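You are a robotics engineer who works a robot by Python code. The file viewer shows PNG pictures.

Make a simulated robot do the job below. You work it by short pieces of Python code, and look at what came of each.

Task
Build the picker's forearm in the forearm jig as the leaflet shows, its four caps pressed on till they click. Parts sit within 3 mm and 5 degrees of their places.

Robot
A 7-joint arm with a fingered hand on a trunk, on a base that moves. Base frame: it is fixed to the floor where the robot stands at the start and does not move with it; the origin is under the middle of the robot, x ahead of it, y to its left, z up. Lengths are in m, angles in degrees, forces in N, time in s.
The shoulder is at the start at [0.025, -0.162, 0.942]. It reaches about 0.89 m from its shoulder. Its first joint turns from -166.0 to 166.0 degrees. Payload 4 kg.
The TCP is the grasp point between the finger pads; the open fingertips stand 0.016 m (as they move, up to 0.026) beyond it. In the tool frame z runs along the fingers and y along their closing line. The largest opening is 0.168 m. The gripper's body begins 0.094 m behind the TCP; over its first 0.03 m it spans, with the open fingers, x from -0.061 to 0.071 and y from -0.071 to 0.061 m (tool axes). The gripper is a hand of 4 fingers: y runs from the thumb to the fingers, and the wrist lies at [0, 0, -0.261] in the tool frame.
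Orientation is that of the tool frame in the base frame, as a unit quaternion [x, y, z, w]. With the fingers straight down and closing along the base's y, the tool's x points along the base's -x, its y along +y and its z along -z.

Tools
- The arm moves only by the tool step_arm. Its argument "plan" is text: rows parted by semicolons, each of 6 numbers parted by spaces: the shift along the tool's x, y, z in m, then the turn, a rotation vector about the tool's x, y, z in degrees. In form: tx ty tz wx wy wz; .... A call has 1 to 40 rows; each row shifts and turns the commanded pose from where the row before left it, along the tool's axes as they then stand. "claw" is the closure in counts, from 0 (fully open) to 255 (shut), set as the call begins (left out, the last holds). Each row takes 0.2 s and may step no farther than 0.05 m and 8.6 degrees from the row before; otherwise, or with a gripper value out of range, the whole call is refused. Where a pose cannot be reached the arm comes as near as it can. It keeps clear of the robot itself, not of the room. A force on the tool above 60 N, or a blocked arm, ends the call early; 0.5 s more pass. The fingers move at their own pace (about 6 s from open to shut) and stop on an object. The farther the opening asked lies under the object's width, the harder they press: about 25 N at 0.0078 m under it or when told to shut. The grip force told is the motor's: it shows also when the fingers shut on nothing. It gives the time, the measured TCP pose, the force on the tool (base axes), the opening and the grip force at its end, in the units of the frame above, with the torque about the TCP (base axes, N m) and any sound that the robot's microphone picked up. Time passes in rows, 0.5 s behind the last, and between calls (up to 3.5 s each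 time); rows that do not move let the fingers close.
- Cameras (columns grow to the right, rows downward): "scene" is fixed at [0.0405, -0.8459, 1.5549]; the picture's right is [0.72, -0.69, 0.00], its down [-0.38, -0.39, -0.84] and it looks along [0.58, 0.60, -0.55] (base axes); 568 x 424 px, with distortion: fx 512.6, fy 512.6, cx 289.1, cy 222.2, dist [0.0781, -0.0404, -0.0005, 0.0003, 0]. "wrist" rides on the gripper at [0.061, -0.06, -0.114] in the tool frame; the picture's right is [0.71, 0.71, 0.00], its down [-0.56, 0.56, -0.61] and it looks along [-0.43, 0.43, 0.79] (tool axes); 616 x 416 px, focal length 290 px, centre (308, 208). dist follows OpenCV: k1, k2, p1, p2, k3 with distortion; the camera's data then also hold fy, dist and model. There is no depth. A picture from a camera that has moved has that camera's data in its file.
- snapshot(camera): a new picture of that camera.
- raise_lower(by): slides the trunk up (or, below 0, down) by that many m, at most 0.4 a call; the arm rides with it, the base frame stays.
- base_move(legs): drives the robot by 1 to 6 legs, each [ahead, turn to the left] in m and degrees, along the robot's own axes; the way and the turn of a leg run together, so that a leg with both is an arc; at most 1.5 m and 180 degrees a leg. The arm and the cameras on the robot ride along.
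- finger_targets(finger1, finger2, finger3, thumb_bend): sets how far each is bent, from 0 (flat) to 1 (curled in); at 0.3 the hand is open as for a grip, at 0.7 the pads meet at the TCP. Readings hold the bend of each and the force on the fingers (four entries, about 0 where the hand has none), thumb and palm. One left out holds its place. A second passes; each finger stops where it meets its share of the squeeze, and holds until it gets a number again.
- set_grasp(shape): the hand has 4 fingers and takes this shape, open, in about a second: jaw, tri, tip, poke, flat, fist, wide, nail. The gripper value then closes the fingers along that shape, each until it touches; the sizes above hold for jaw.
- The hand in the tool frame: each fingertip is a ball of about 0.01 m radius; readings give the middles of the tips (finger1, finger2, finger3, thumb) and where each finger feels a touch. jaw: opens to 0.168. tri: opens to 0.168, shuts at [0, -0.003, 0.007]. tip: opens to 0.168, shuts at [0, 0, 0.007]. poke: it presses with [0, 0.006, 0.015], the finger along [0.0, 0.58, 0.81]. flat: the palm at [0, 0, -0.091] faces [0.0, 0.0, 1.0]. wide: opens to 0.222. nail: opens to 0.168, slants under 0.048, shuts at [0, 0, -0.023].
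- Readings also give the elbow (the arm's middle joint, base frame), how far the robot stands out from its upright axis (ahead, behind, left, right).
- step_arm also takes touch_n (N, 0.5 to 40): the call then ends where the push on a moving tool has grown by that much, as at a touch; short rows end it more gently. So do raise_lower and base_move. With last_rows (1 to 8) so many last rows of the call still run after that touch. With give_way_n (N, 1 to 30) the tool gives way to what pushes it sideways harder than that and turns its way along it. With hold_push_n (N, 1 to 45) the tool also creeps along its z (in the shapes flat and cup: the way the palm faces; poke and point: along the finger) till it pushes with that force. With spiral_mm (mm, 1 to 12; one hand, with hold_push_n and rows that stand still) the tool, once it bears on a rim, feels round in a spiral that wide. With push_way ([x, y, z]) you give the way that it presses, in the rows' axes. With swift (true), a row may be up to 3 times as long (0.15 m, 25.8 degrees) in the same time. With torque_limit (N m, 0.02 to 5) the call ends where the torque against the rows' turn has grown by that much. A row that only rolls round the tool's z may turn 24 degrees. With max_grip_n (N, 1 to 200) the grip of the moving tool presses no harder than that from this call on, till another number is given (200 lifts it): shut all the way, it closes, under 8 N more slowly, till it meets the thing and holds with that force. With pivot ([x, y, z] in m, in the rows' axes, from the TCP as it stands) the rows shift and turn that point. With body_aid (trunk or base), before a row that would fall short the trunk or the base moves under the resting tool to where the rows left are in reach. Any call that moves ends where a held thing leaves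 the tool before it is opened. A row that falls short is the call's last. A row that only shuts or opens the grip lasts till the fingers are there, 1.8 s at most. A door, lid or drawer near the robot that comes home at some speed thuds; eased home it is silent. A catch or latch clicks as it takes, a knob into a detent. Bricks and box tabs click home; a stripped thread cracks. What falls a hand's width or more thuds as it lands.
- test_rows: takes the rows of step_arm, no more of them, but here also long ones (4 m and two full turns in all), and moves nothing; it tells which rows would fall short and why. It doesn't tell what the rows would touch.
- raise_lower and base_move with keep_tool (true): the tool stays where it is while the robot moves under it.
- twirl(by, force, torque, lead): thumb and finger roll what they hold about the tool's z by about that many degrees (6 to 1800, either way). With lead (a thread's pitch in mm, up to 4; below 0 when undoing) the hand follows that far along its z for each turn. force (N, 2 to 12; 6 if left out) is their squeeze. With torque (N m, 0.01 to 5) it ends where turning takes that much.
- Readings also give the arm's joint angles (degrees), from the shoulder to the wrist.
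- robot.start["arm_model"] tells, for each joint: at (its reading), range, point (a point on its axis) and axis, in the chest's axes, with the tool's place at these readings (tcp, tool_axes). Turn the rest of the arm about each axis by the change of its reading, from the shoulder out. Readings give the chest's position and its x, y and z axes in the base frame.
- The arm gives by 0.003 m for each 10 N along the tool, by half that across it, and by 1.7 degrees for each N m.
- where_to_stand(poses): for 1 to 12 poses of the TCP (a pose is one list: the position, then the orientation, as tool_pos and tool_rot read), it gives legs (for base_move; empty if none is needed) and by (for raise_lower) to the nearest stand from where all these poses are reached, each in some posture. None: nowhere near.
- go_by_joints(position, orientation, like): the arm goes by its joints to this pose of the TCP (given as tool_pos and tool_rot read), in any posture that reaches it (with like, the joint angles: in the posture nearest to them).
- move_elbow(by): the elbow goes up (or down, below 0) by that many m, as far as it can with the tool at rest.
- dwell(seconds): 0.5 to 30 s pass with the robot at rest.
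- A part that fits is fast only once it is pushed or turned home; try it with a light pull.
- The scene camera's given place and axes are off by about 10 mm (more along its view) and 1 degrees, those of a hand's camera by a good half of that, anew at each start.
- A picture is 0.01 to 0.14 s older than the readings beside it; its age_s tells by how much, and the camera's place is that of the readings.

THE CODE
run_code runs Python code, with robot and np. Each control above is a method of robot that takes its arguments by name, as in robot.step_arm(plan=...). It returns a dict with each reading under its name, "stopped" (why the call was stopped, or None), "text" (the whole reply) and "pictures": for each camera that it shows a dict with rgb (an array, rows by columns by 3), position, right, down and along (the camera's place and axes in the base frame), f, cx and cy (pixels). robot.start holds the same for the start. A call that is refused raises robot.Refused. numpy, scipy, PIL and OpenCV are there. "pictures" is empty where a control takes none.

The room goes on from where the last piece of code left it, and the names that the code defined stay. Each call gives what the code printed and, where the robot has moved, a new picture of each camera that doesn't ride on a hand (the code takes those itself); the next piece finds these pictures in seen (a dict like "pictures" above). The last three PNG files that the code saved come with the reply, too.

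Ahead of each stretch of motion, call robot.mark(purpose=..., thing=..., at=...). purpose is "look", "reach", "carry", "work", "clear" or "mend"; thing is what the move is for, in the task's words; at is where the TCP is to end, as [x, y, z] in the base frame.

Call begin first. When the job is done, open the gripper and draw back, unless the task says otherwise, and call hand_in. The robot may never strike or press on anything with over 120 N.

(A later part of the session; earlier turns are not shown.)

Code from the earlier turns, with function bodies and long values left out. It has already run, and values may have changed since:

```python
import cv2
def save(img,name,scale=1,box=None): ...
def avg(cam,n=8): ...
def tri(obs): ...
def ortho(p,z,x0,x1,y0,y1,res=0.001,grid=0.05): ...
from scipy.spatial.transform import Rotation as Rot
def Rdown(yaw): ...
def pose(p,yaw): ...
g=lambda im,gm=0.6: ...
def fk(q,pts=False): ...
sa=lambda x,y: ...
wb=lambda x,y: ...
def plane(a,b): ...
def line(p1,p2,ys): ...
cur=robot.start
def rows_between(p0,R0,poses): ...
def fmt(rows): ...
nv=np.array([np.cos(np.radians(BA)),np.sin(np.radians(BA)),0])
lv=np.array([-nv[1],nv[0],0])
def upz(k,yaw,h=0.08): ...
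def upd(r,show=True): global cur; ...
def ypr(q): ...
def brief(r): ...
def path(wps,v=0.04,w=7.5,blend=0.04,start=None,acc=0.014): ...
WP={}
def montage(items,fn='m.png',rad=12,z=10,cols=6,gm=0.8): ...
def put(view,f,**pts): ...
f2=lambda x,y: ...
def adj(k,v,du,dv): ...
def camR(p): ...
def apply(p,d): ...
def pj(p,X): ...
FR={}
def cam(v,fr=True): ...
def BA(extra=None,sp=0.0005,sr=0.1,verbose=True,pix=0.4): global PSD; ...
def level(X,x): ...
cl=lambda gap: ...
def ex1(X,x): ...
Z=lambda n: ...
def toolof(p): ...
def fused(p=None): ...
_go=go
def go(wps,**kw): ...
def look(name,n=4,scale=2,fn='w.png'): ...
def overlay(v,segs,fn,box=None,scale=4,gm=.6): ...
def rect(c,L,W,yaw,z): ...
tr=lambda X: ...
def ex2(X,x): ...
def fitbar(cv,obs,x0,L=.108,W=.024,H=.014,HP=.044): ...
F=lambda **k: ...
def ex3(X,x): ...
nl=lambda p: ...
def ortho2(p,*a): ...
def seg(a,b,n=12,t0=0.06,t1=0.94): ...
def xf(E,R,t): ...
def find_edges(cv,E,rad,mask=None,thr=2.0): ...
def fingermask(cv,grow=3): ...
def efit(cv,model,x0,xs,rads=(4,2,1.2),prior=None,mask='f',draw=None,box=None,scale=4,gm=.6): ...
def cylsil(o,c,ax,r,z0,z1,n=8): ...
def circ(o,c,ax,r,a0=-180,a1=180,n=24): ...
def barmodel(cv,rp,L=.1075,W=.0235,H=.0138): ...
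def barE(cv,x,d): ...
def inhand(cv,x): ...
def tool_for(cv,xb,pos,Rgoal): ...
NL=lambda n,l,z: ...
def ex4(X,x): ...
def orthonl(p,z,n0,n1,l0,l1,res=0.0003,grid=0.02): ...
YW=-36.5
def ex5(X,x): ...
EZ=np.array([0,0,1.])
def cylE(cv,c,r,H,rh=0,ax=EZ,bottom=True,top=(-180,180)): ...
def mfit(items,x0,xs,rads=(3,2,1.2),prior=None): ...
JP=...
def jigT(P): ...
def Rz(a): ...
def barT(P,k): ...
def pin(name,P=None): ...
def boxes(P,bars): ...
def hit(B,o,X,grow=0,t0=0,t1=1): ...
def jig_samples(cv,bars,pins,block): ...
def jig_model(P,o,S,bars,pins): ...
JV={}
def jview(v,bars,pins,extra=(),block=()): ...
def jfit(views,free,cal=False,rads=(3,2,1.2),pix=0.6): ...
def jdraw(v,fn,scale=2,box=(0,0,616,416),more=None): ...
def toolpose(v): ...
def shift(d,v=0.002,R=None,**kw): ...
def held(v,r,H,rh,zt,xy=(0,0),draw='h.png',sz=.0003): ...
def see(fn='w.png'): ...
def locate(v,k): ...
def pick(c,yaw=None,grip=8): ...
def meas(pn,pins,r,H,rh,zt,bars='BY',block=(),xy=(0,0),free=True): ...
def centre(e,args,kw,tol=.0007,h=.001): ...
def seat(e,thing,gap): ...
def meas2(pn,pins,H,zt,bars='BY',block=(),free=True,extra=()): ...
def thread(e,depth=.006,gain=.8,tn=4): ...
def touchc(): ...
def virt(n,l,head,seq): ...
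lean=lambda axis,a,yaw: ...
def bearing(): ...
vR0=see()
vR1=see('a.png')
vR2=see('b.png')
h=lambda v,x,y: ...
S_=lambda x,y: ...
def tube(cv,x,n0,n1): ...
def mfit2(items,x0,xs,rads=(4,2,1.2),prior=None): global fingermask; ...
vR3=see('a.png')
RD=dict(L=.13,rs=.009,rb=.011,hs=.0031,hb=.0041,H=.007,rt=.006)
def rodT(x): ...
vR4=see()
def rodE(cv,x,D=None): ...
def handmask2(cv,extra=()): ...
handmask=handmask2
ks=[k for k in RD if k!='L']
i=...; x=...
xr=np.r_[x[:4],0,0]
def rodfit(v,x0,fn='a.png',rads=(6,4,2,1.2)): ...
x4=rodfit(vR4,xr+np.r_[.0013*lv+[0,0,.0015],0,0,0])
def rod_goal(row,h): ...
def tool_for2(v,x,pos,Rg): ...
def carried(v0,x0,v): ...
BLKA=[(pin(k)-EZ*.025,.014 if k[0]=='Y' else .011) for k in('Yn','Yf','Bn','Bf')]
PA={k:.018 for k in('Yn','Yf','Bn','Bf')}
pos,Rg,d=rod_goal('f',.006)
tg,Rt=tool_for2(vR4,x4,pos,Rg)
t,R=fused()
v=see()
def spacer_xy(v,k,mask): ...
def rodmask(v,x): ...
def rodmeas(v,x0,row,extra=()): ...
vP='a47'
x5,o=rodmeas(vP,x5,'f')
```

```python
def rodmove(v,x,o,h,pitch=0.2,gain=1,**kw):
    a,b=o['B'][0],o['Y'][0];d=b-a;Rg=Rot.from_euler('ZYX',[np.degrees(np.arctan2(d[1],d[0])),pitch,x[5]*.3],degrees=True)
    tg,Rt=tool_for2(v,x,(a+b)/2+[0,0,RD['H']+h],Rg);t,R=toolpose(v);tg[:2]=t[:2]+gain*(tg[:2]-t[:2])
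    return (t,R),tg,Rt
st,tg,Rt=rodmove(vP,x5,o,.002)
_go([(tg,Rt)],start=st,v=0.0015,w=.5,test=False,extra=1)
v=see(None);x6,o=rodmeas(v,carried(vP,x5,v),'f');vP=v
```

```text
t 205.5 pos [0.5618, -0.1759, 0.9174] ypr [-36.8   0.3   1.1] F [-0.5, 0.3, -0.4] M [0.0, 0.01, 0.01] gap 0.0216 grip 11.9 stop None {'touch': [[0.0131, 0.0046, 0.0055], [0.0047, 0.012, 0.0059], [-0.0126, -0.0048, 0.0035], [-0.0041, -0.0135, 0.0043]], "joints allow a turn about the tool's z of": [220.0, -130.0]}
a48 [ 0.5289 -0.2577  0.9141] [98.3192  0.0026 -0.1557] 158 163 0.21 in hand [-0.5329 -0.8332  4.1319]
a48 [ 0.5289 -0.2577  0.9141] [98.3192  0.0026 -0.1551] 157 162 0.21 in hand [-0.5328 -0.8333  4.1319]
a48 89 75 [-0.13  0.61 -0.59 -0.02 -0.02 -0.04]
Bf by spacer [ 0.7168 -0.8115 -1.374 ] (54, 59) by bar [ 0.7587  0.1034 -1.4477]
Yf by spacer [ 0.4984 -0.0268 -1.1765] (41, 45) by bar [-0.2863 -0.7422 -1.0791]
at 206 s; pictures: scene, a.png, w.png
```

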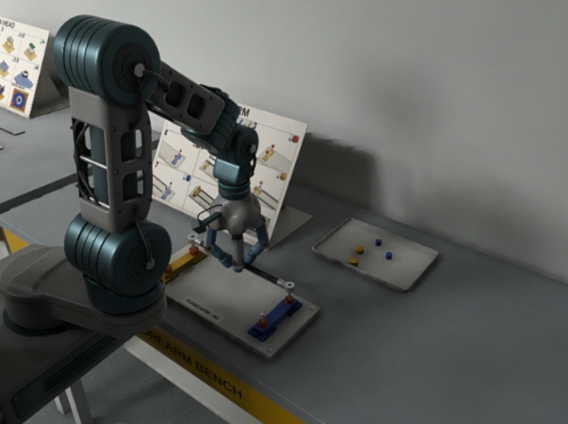

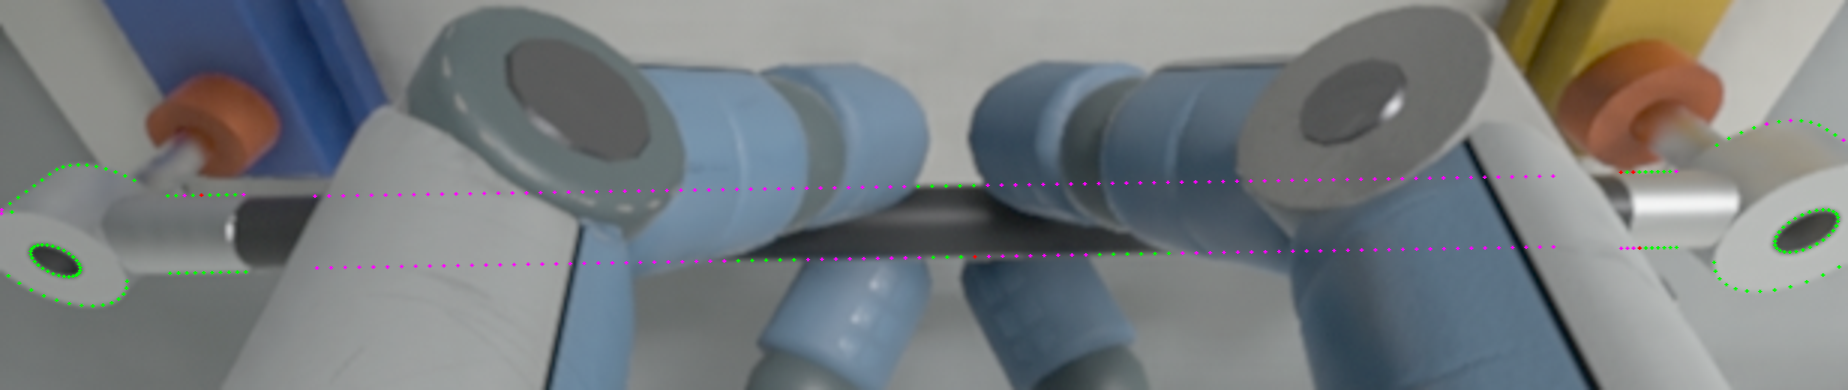

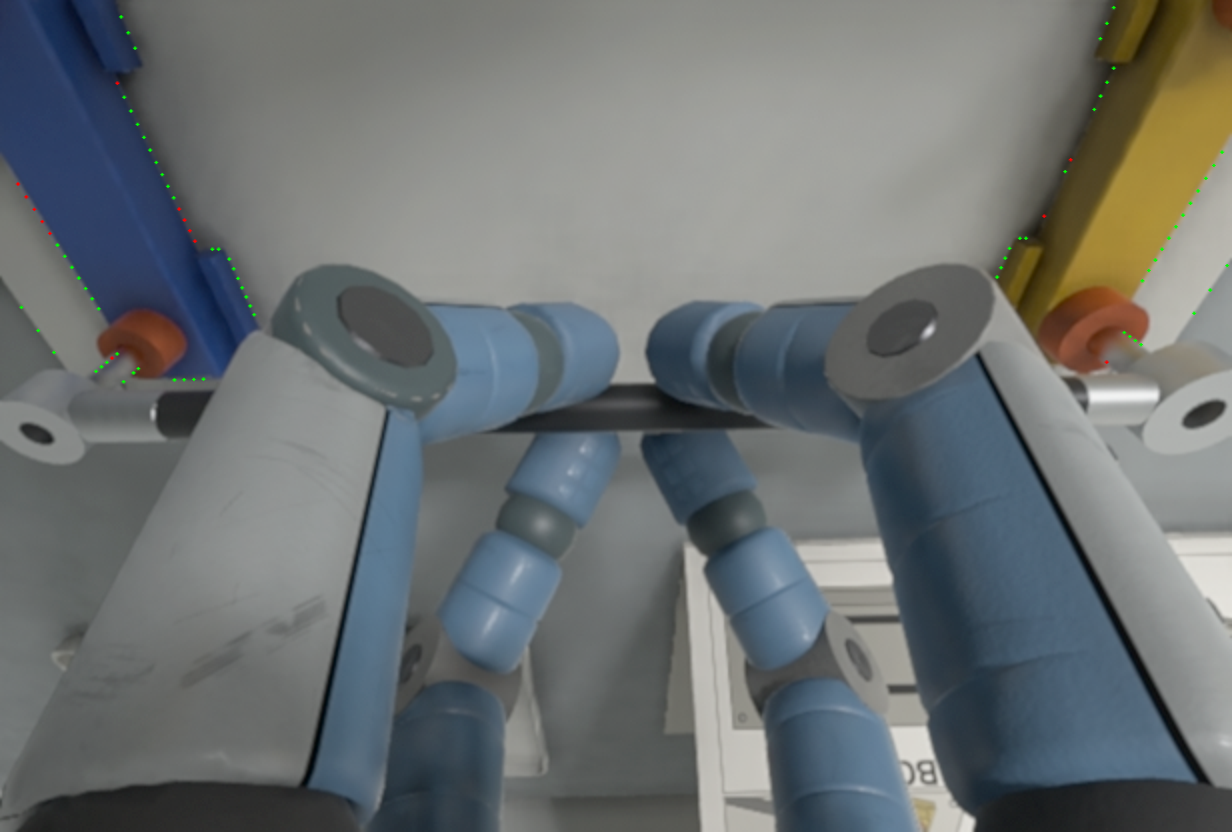

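```python
e=((o['B'][0]-o['B'][1])+(o['Y'][0]-o['Y'][1]))/2
thread(e,depth=.006,gain=.5)
v=see(None);x7,o=rodmeas(v,carried(vP,x6,v),'f');vP=v
```

```text
t 208.1 pos [0.5638, -0.1758, 0.9113] ypr [-36.7   0.2   1. ] F [-1.0, 1.3, 0.5] M [-0.08, 0.0, 0.02] gap 0.0213 grip 12.0 stop stopped in row 10: the force on the tool changed by as much as was asked; the commanded pose now lies on the row's line, as far along as the tool got {'touch': [[0.0125, 0.0047, 0.005], [0.0048, 0.0119, 0.0047], [-0.012, -0.0055, 0.0034], [-0.0053, -0.0127, 0.0042]], "joints allow a turn about the tool's z of": [220.0, -130.0], 'stopped in row 10': "the force on the tool changed by as much as was asked; the commanded pose now lies on the row's line, as far along as the tool got"}
a49 [ 0.5303 -0.2546  0.909 ] [97.213   1.4265 -0.6893] 54 67 0.34 in hand [2.2894 1.3011 3.3311]
a49 [ 0.5303 -0.2548  0.909 ] [97.2319  1.3622 -0.176 ] 53 63 0.33 in hand [2.1094 1.125  3.3178]
a49 71 59 [ 0.13 -0.15 -0.56  0.04  0.01 -0.03]
Bf by spacer [ 2.5095 -3.9913  1.302 ] (37, 46) by bar [ 1.9185 -2.9105  1.2283]
Yf by spacer [-2.3504 -3.3787  7.5126] (34, 37) by bar [-3.0085 -3.5352  7.61  ]
at 208 s; pictures: scene, a.png, w.png
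```

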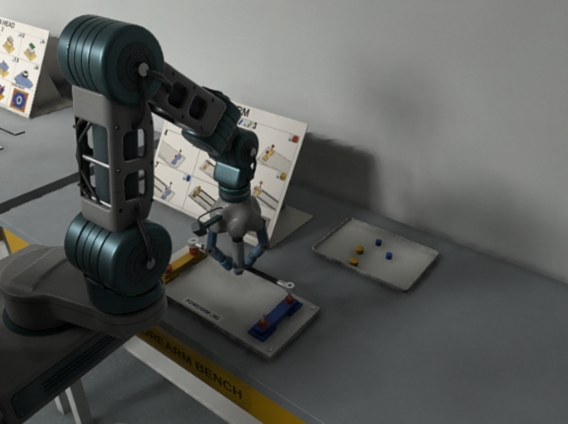

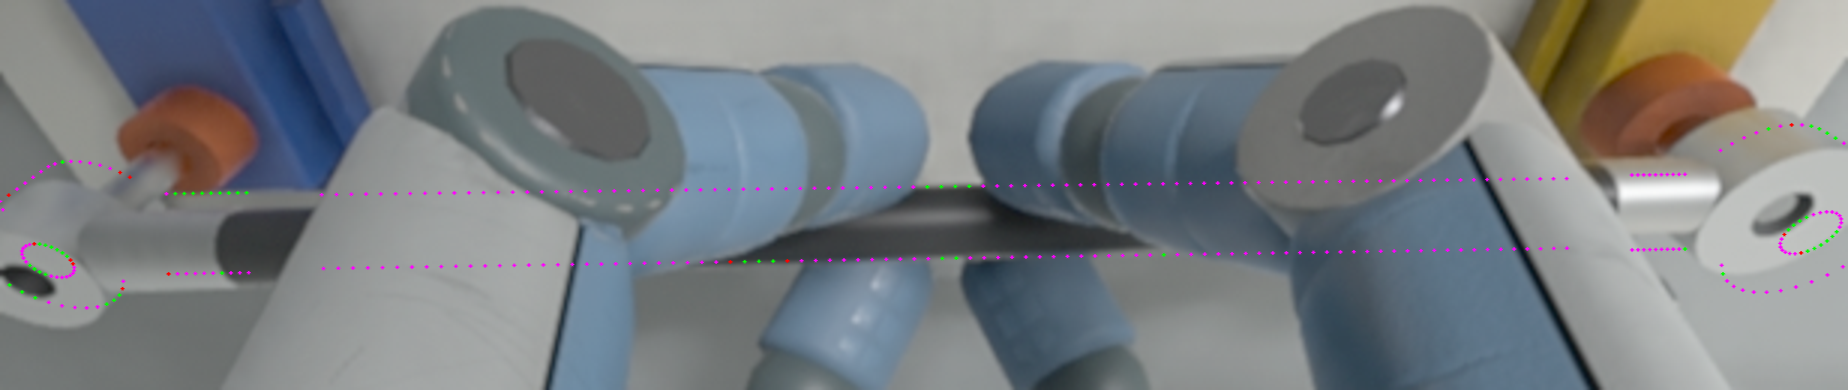

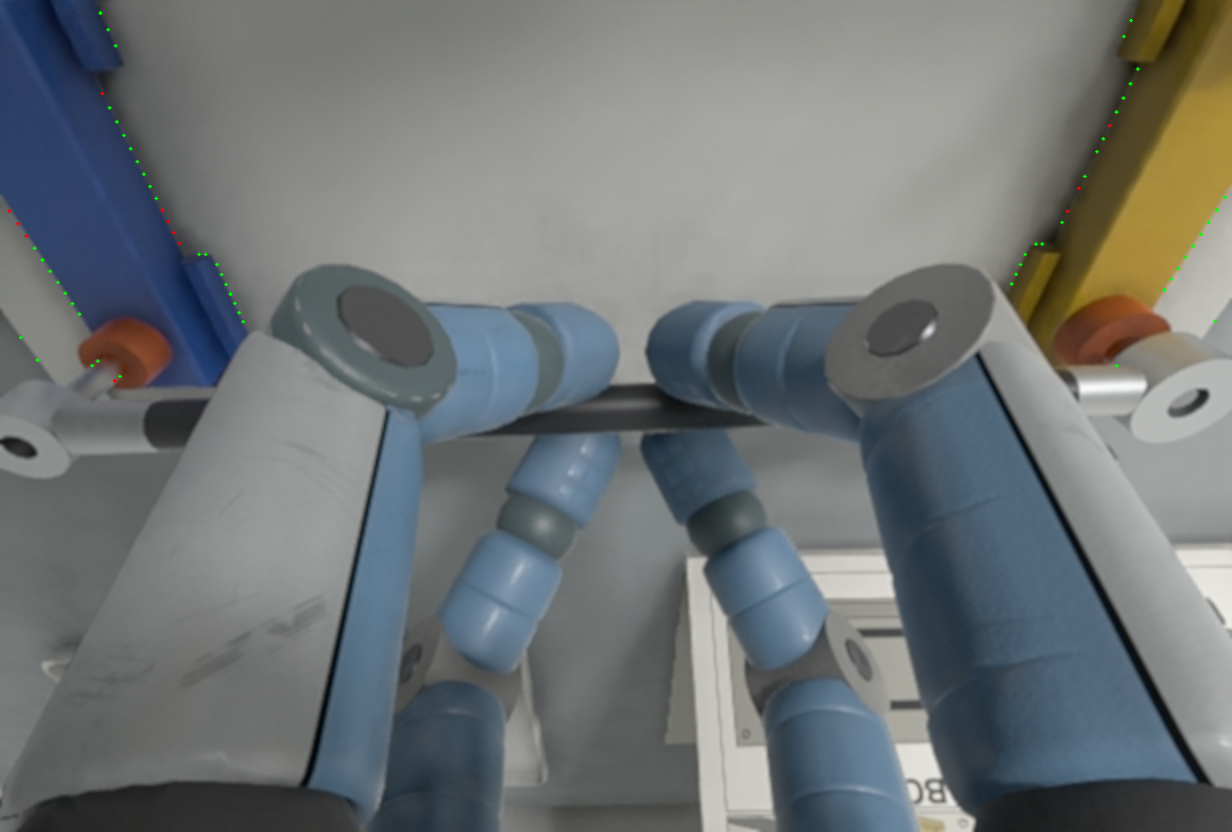

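```python
x0=carried('a48',x6,vP);x0[4]+=2.2
x7,o=rodmeas(vP,x0,'f')
save(np.hstack([g(WP[k]['rgb'][145:245,0:110],.8) for k in('a47','a48','a49')]),'b.png',5)
save(g(avg('scene',8)['rgb'],.6),'c.png',16,(255,260,315,320))
```

```text
a49 [ 0.5301 -0.2581  0.9087] [98.2395  2.235  -0.5876] 154 156 0.28 in hand [-0.5536 -0.9802  3.8816]
a49 [ 0.5306 -0.2582  0.9084] [98.1994  2.2411 -0.6573] 154 157 0.27 in hand [-0.5238 -0.9574  3.8867]
a49 73 59 [ 0.13 -0.15 -0.56  0.04  0.01 -0.02]
Bf by spacer [ 0.0636 -0.7208 -0.0755] (51, 63) by bar [-0.4523  0.5014 -0.1492]
Yf by spacer [-0.567   0.0428 10.1166] (31, 33) by bar [-1.2464 -0.1233 10.214 ]
at 208 s; pictures: w.png, b.png, c.png
```

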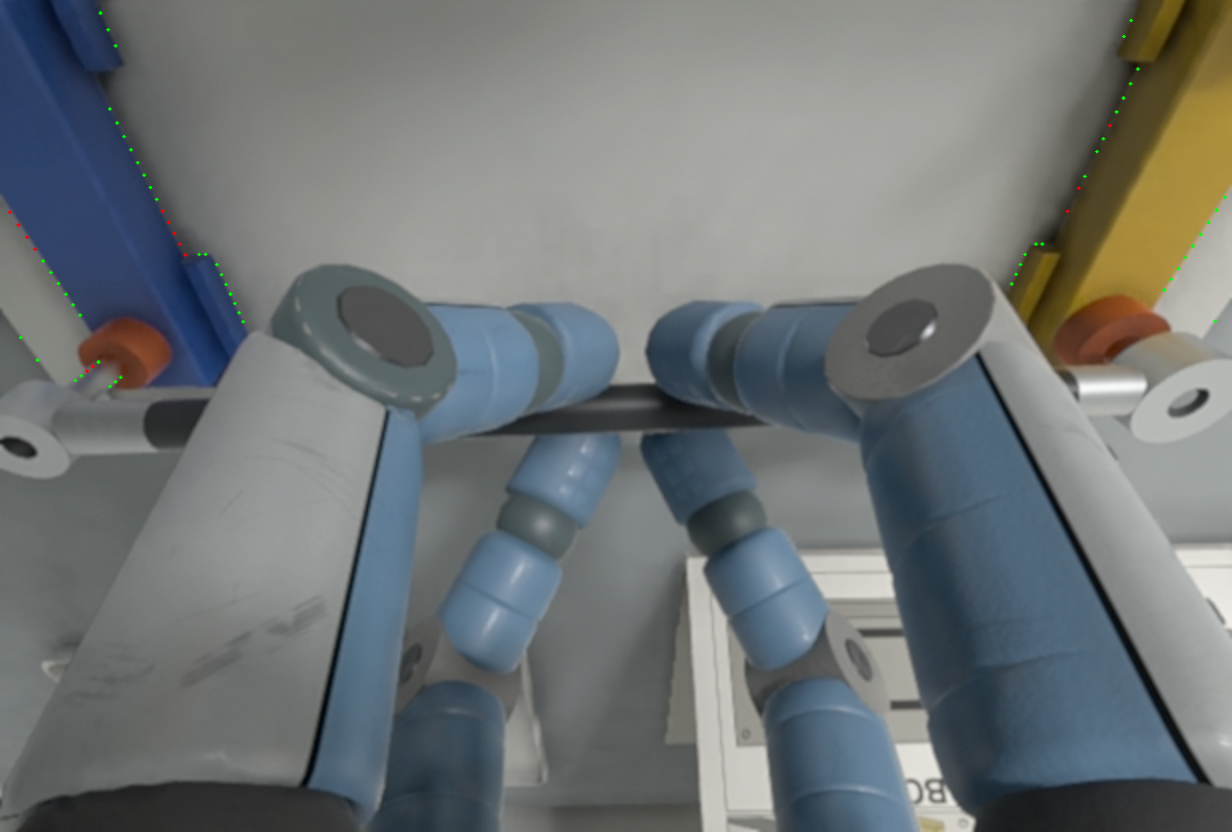

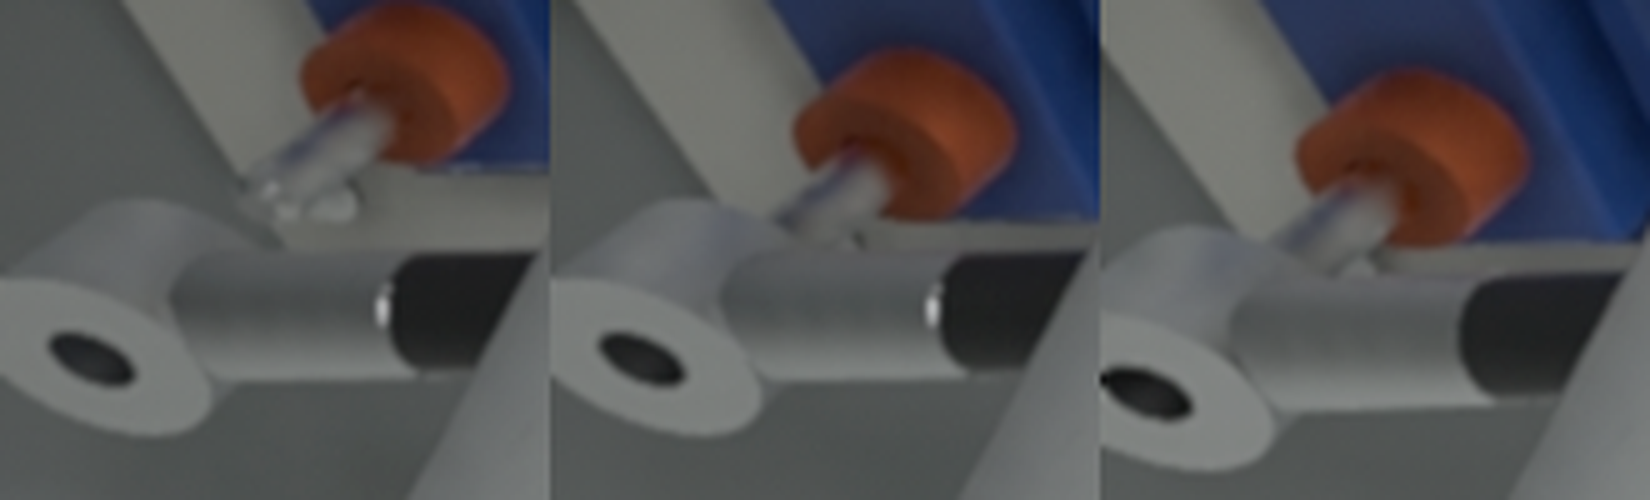

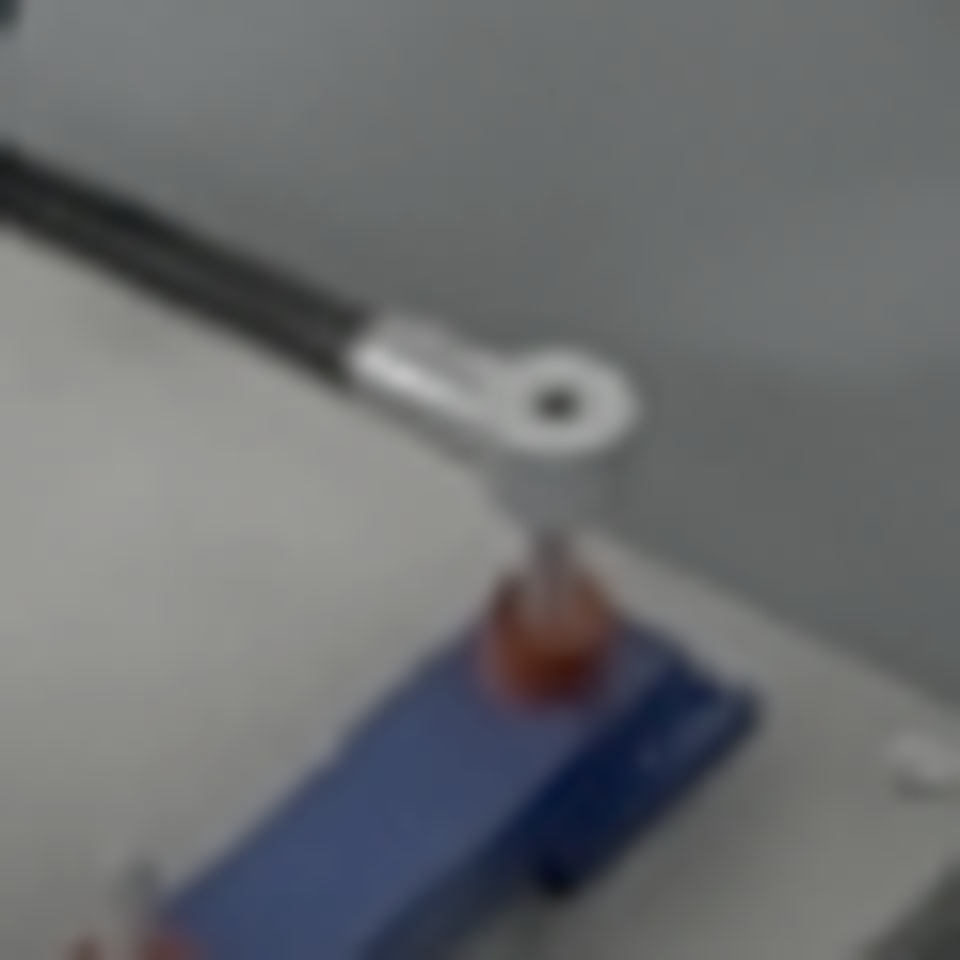

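```python
t,R=fused()
shift(-.0013*lv,v=0.0005,R=Rot.from_rotvec(nv*.3+EZ*.1,degrees=True)*R,w=.15,extra=3)
v=see(None);save(g(WP[v]['rgb'],.8),'w.png',2)
```

```text
t 209.3 pos [0.5629, -0.1769, 0.9116] ypr [-36.7   0.2   0.9] F [-2.2, 0.8, 1.7] M [-0.06, 0.02, 0.0] gap 0.0217 grip 11.5 stop None {'mean force': [-2.21, 1.21, 0.48], 'touch': [[0.0126, 0.0048, 0.005], [0.0054, 0.0123, 0.0055], [-0.0117, -0.0052, 0.0048], [-0.0047, -0.0126, 0.0047]], "joints allow a turn about the tool's z of": [220.0, -130.0]}
at 209 s; pictures: scene, w.png
```

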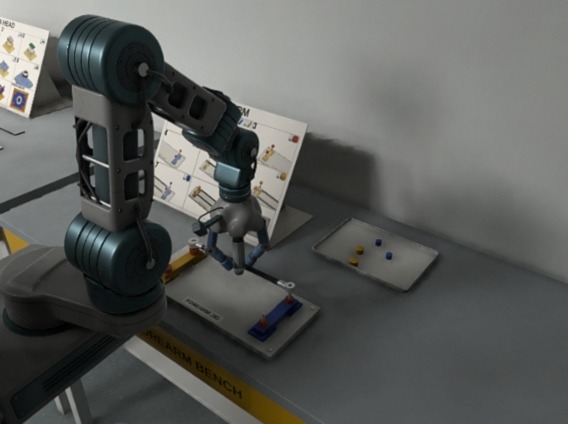

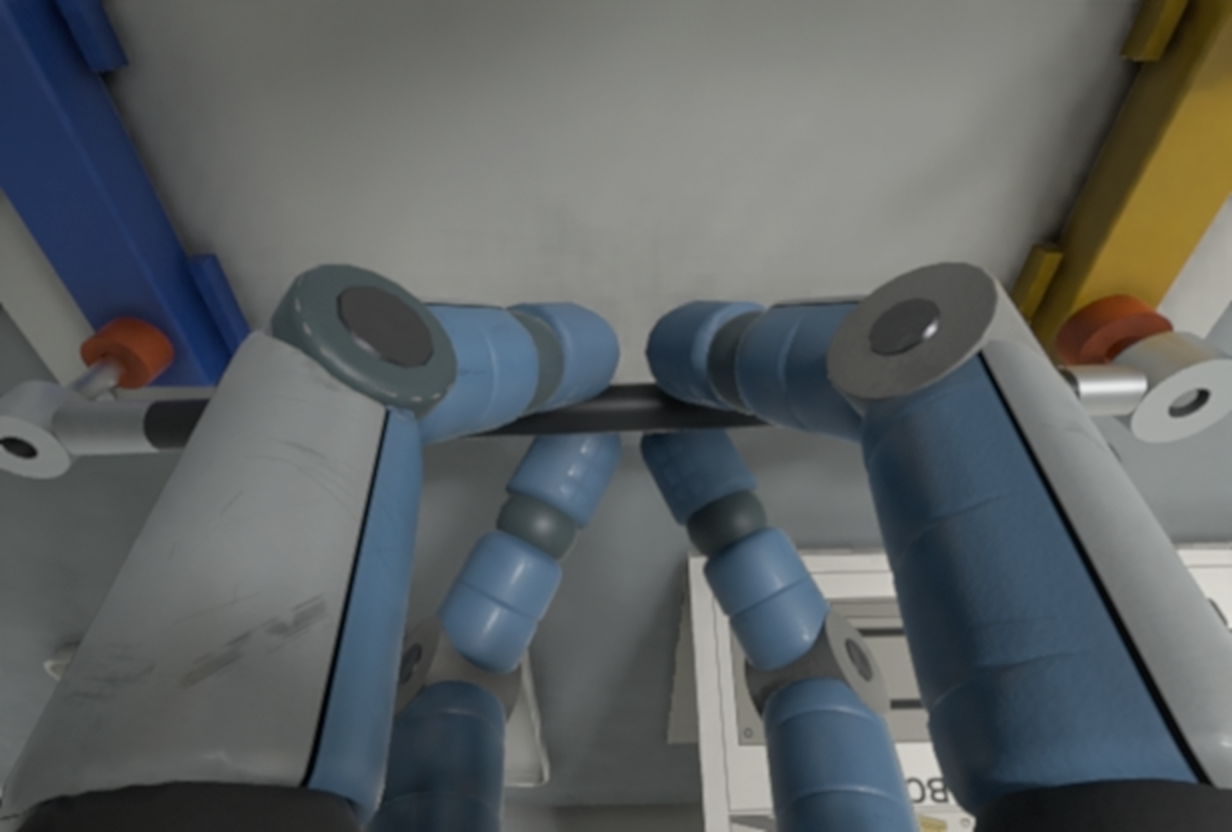

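```python
x7,o=rodmeas(v,carried(vP,x7,v),'f');vP=v
shift(-.0014*nv+.0003*lv,v=0.0005,extra=3)
v=see()
```

```text
a50 [ 0.5299 -0.2595  0.9084] [98.2741  2.263  -0.1952] 152 155 0.26 in hand [-0.5093 -1.0031  3.8213]
a50 [ 0.5299 -0.2595  0.9084] [98.2835  2.2521 -0.17  ] 152 154 0.26 in hand [-0.5328 -1.026   3.8198]
a50 74 66 [ 0.46  0.5  -0.39 -0.01  0.03 -0.  ]
Bf by spacer [-0.0169 -0.2218 -0.3781] (50, 61) by bar [-1.2709  1.1677 -0.4518]
Yf by spacer [-0.3989  0.6635  9.7229] (33, 34) by bar [-0.9457  1.3487  9.8203]
t 210.6 pos [0.5626, -0.1772, 0.9113] ypr [-36.8   0.3   1.2] F [-0.3, 1.3, -0.2] M [0.01, -0.01, -0.01] gap 0.0217 grip 12.3 stop None {'mean force': [0.18, 0.93, -0.2], 'touch': [[0.0127, 0.0049, 0.0047], [0.005, 0.0123, 0.0053], [-0.0123, -0.0049, 0.004], [-0.0054, -0.0131, 0.0039]], "joints allow a turn about the tool's z of": [220.0, -130.0]}
at 211 s; pictures: scene, a.png, w.png
```

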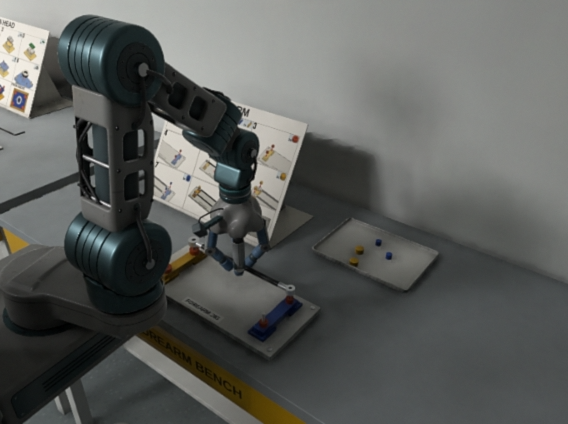

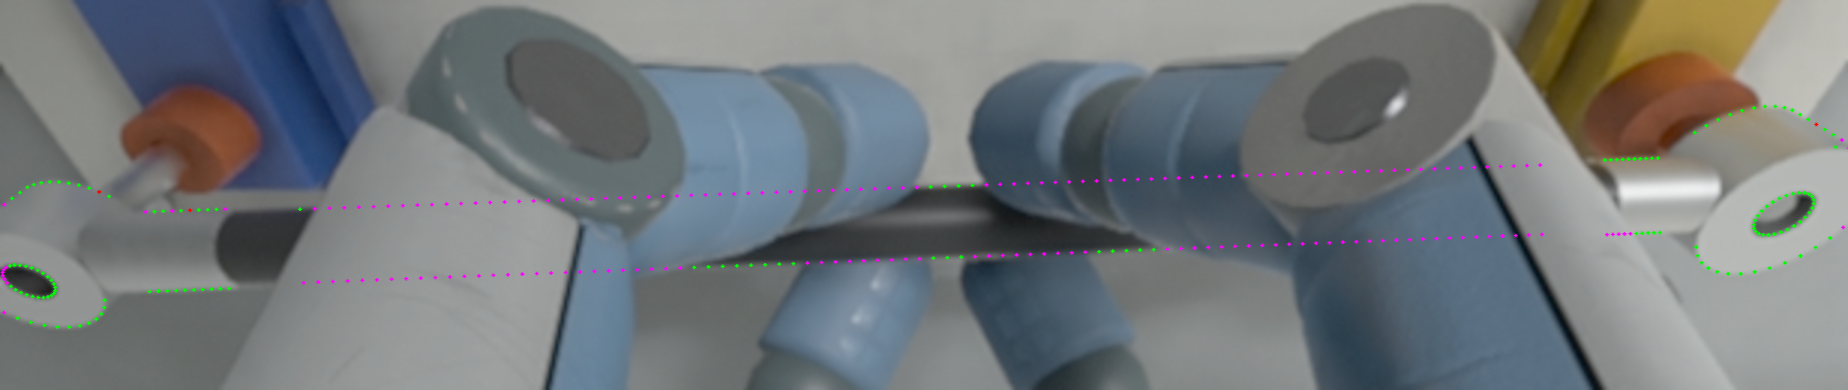

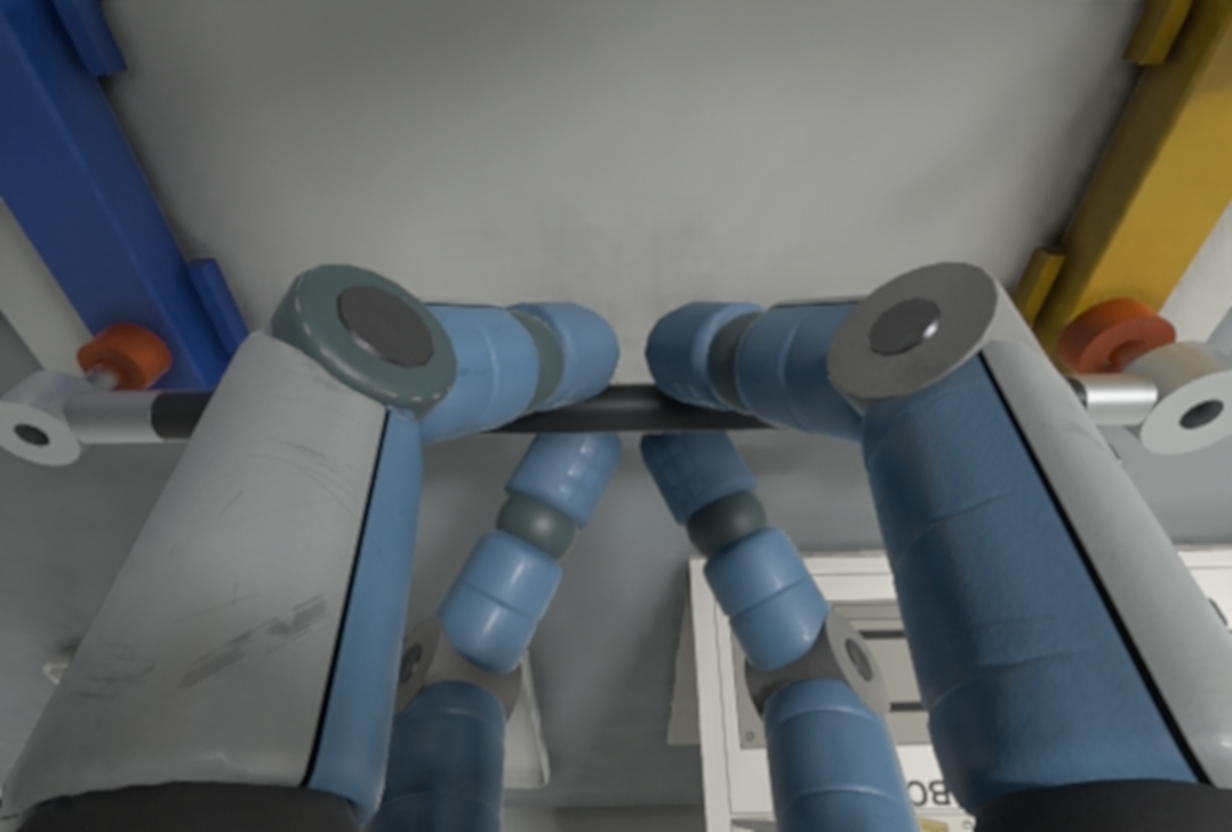

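```python
import inspect
robot.mark(purpose='carry',thing='first rod',at=[.5626,-.1772,.897])
shift([0,0,-0.016],v=0.003,touch_n=6,give_way_n=2)
print(fused()[0])
vP=v;v=see('w.png')
```

```text
t 212.6 pos [0.5619, -0.1752, 0.8963] ypr [-36.8   0.3   1.2] F [0.8, 1.3, 0.6] M [0.06, 0.0, -0.03] gap 0.0227 grip 12.1 stop stopped in row 6: the force on the tool changed by as much as was asked; the commanded pose now lies on the row's line, as far along as the tool got {'touch': [[0.014, 0.0053, 0.0049], [0.0048, 0.0121, 0.0052], [-0.0121, -0.0052, 0.0044], [-0.005, -0.0132, 0.0032]], "joints allow a turn about the tool's z of": [220.0, -130.0], 'stopped in row 6': "the force on the tool changed by as much as was asked; the commanded pose now lies on the row's line, as far along as the tool got"}
[ 0.5613 -0.1759  0.8968]
at 213 s; pictures: scene, w.png
```

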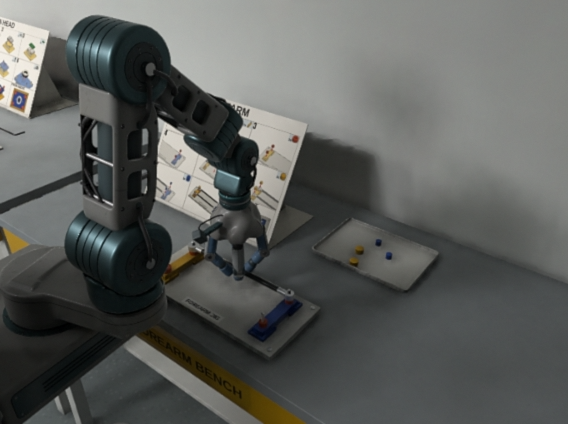

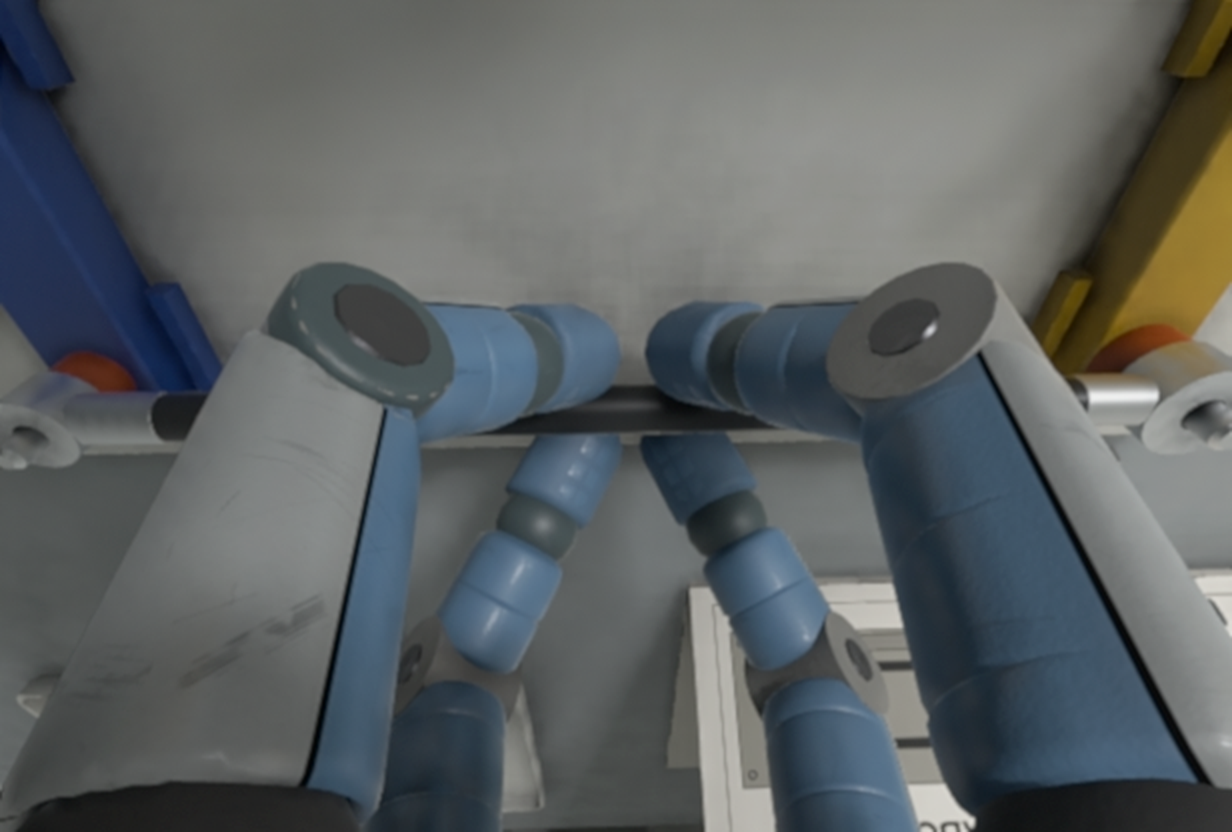

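```python
t,R=fused()
robot.mark(purpose='clear',thing='first rod',at=[t[0],t[1],.95])
upd(robot.step_arm(plan=Z(2),claw=cl(.0316)))
go([([t[0],t[1],.95],Rdown(YW))],v=0.015)
v=see('w.png')
for k in list(WP)[-16:]:
    print(k,nl(np.array(WP[k]['tp'])), toolpose(k)[1].as_euler('ZYX',degrees=True))
print(RD)
```

```text
t 213.9 pos [0.5619, -0.1755, 0.896] ypr [-36.8   0.3   1.2] F [-0.4, -0.3, -0.9] M [0.03, -0.01, -0.01] gap 0.0315 grip 0.1 stop None {'mean force': [0.17, 0.35, 0.67], "joints allow a turn about the tool's z of": [220.0, -130.0]}
t 215.1 pos [0.5625, -0.1745, 0.9504] ypr [-36.3  -0.1   0. ] F [0.5, 0.4, -0.2] M [0.01, 0.03, 0.01] gap 0.0317 grip 0.0 stop None {"joints allow a turn about the tool's z of": [220.0, -130.0]}
a38 [ 0.8588 -0.3442  0.8718] [143.4904   0.1312 179.9282]
a39 [ 0.5301 -0.388   0.9303] [143.5189   0.1362 179.9274]
a40 [ 0.5307 -0.3891  0.9185] [143.5298   0.1032 179.9264]
a41 [ 0.5287 -0.3895  0.9431] [143.5051   0.0984 179.8222]
a42 [0.4812 0.1334 0.9433] [162.5859   0.1236 179.8633]
a43 [0.6381 0.3152 0.9511] [  85.0235   -0.0755 -179.8757]
a44 [0.7543 0.3148 0.9286] [  53.6749   -0.0607 -179.909 ]
a45 [0.7543 0.3091 0.8738] [  53.1758   -0.0223 -179.9977]
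a46 [0.7535 0.3088 0.8732] [  53.1962   -0.0878 -179.9834]
a47 [ 0.53   -0.2563  0.9272] [143.2594   0.1476 179.6045]
a48 [ 0.5291 -0.2568  0.9183] [143.24    -0.2555 178.9162]
a49 [ 0.5309 -0.2572  0.9123] [143.256   -0.1938 179.0488]
a50 [ 0.5302 -0.2585  0.9122] [143.2725  -0.182  179.0744]
a51 [ 0.5301 -0.2585  0.9112] [143.1766  -0.2411 178.8824]
a52 [ 0.5291 -0.2569  0.8968] [143.1906  -0.2991 178.757 ]
a53 [ 0.5299 -0.256   0.9503] [143.713    0.1899 179.9719]
{'L': 0.13, 'rs': np.float64(0.009012296533198422), 'rb': np.float64(0.012160807059249486), 'hs': np.float64(0.0030744212464229367), 'hb': np.float64(0.004073659772415087), 'H': np.float64(0.00591870498134193), 'rt': np.float64(0.005471642290285711), 'rl': np.float64(0.0058972555289159906)}
at 215 s; pictures: scene, w.png
```

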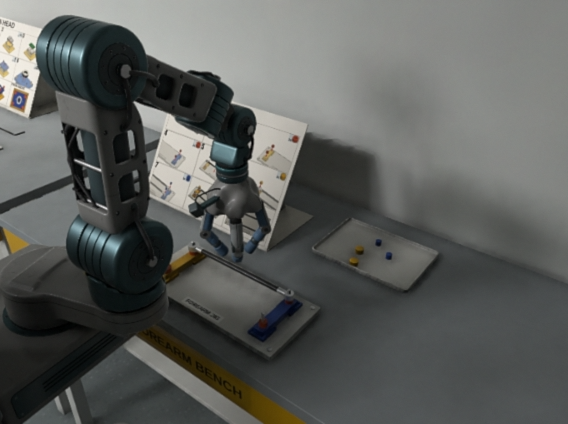

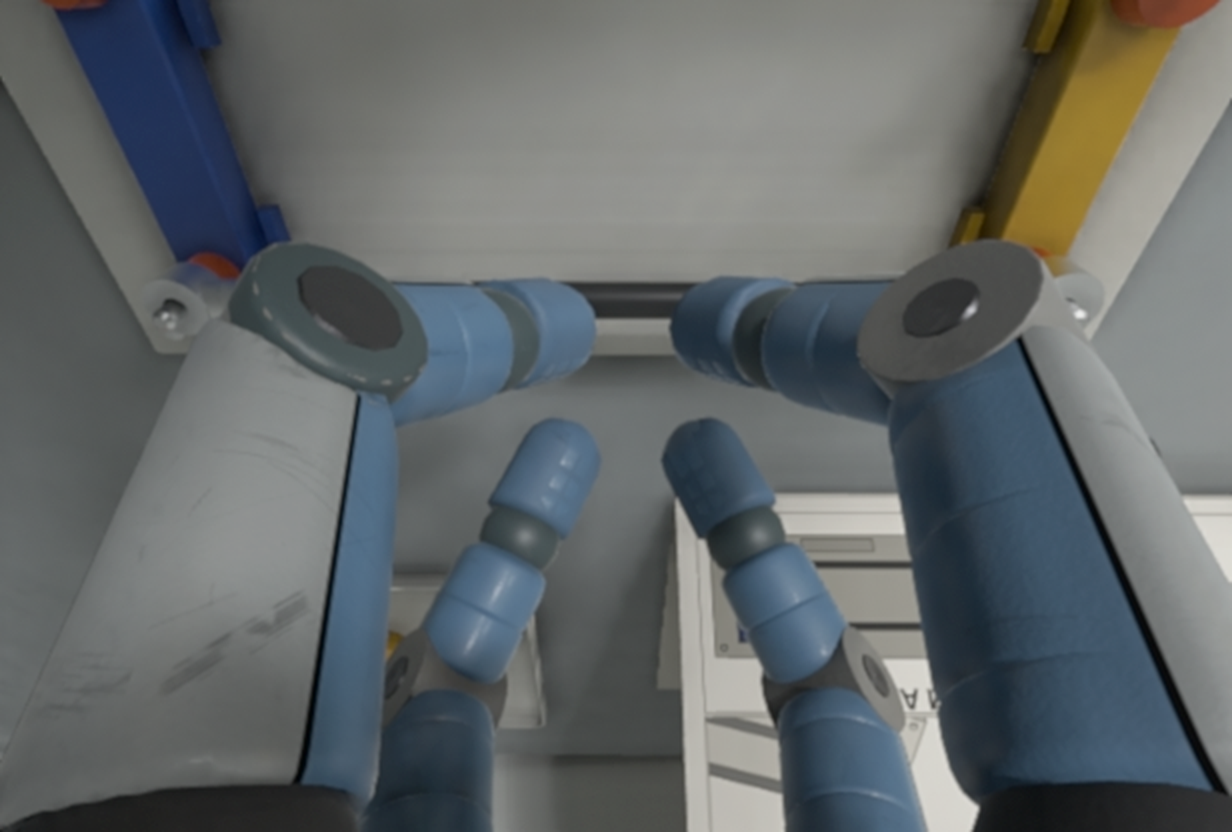

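```python
save(WP['a43']['rgb'],'a.png',2);save(WP['a44']['rgb'],'b.png',2);save(WP['a45']['rgb'],'c.png',2)
```

```text
at 215 s; pictures: a.png, b.png, c.png
```

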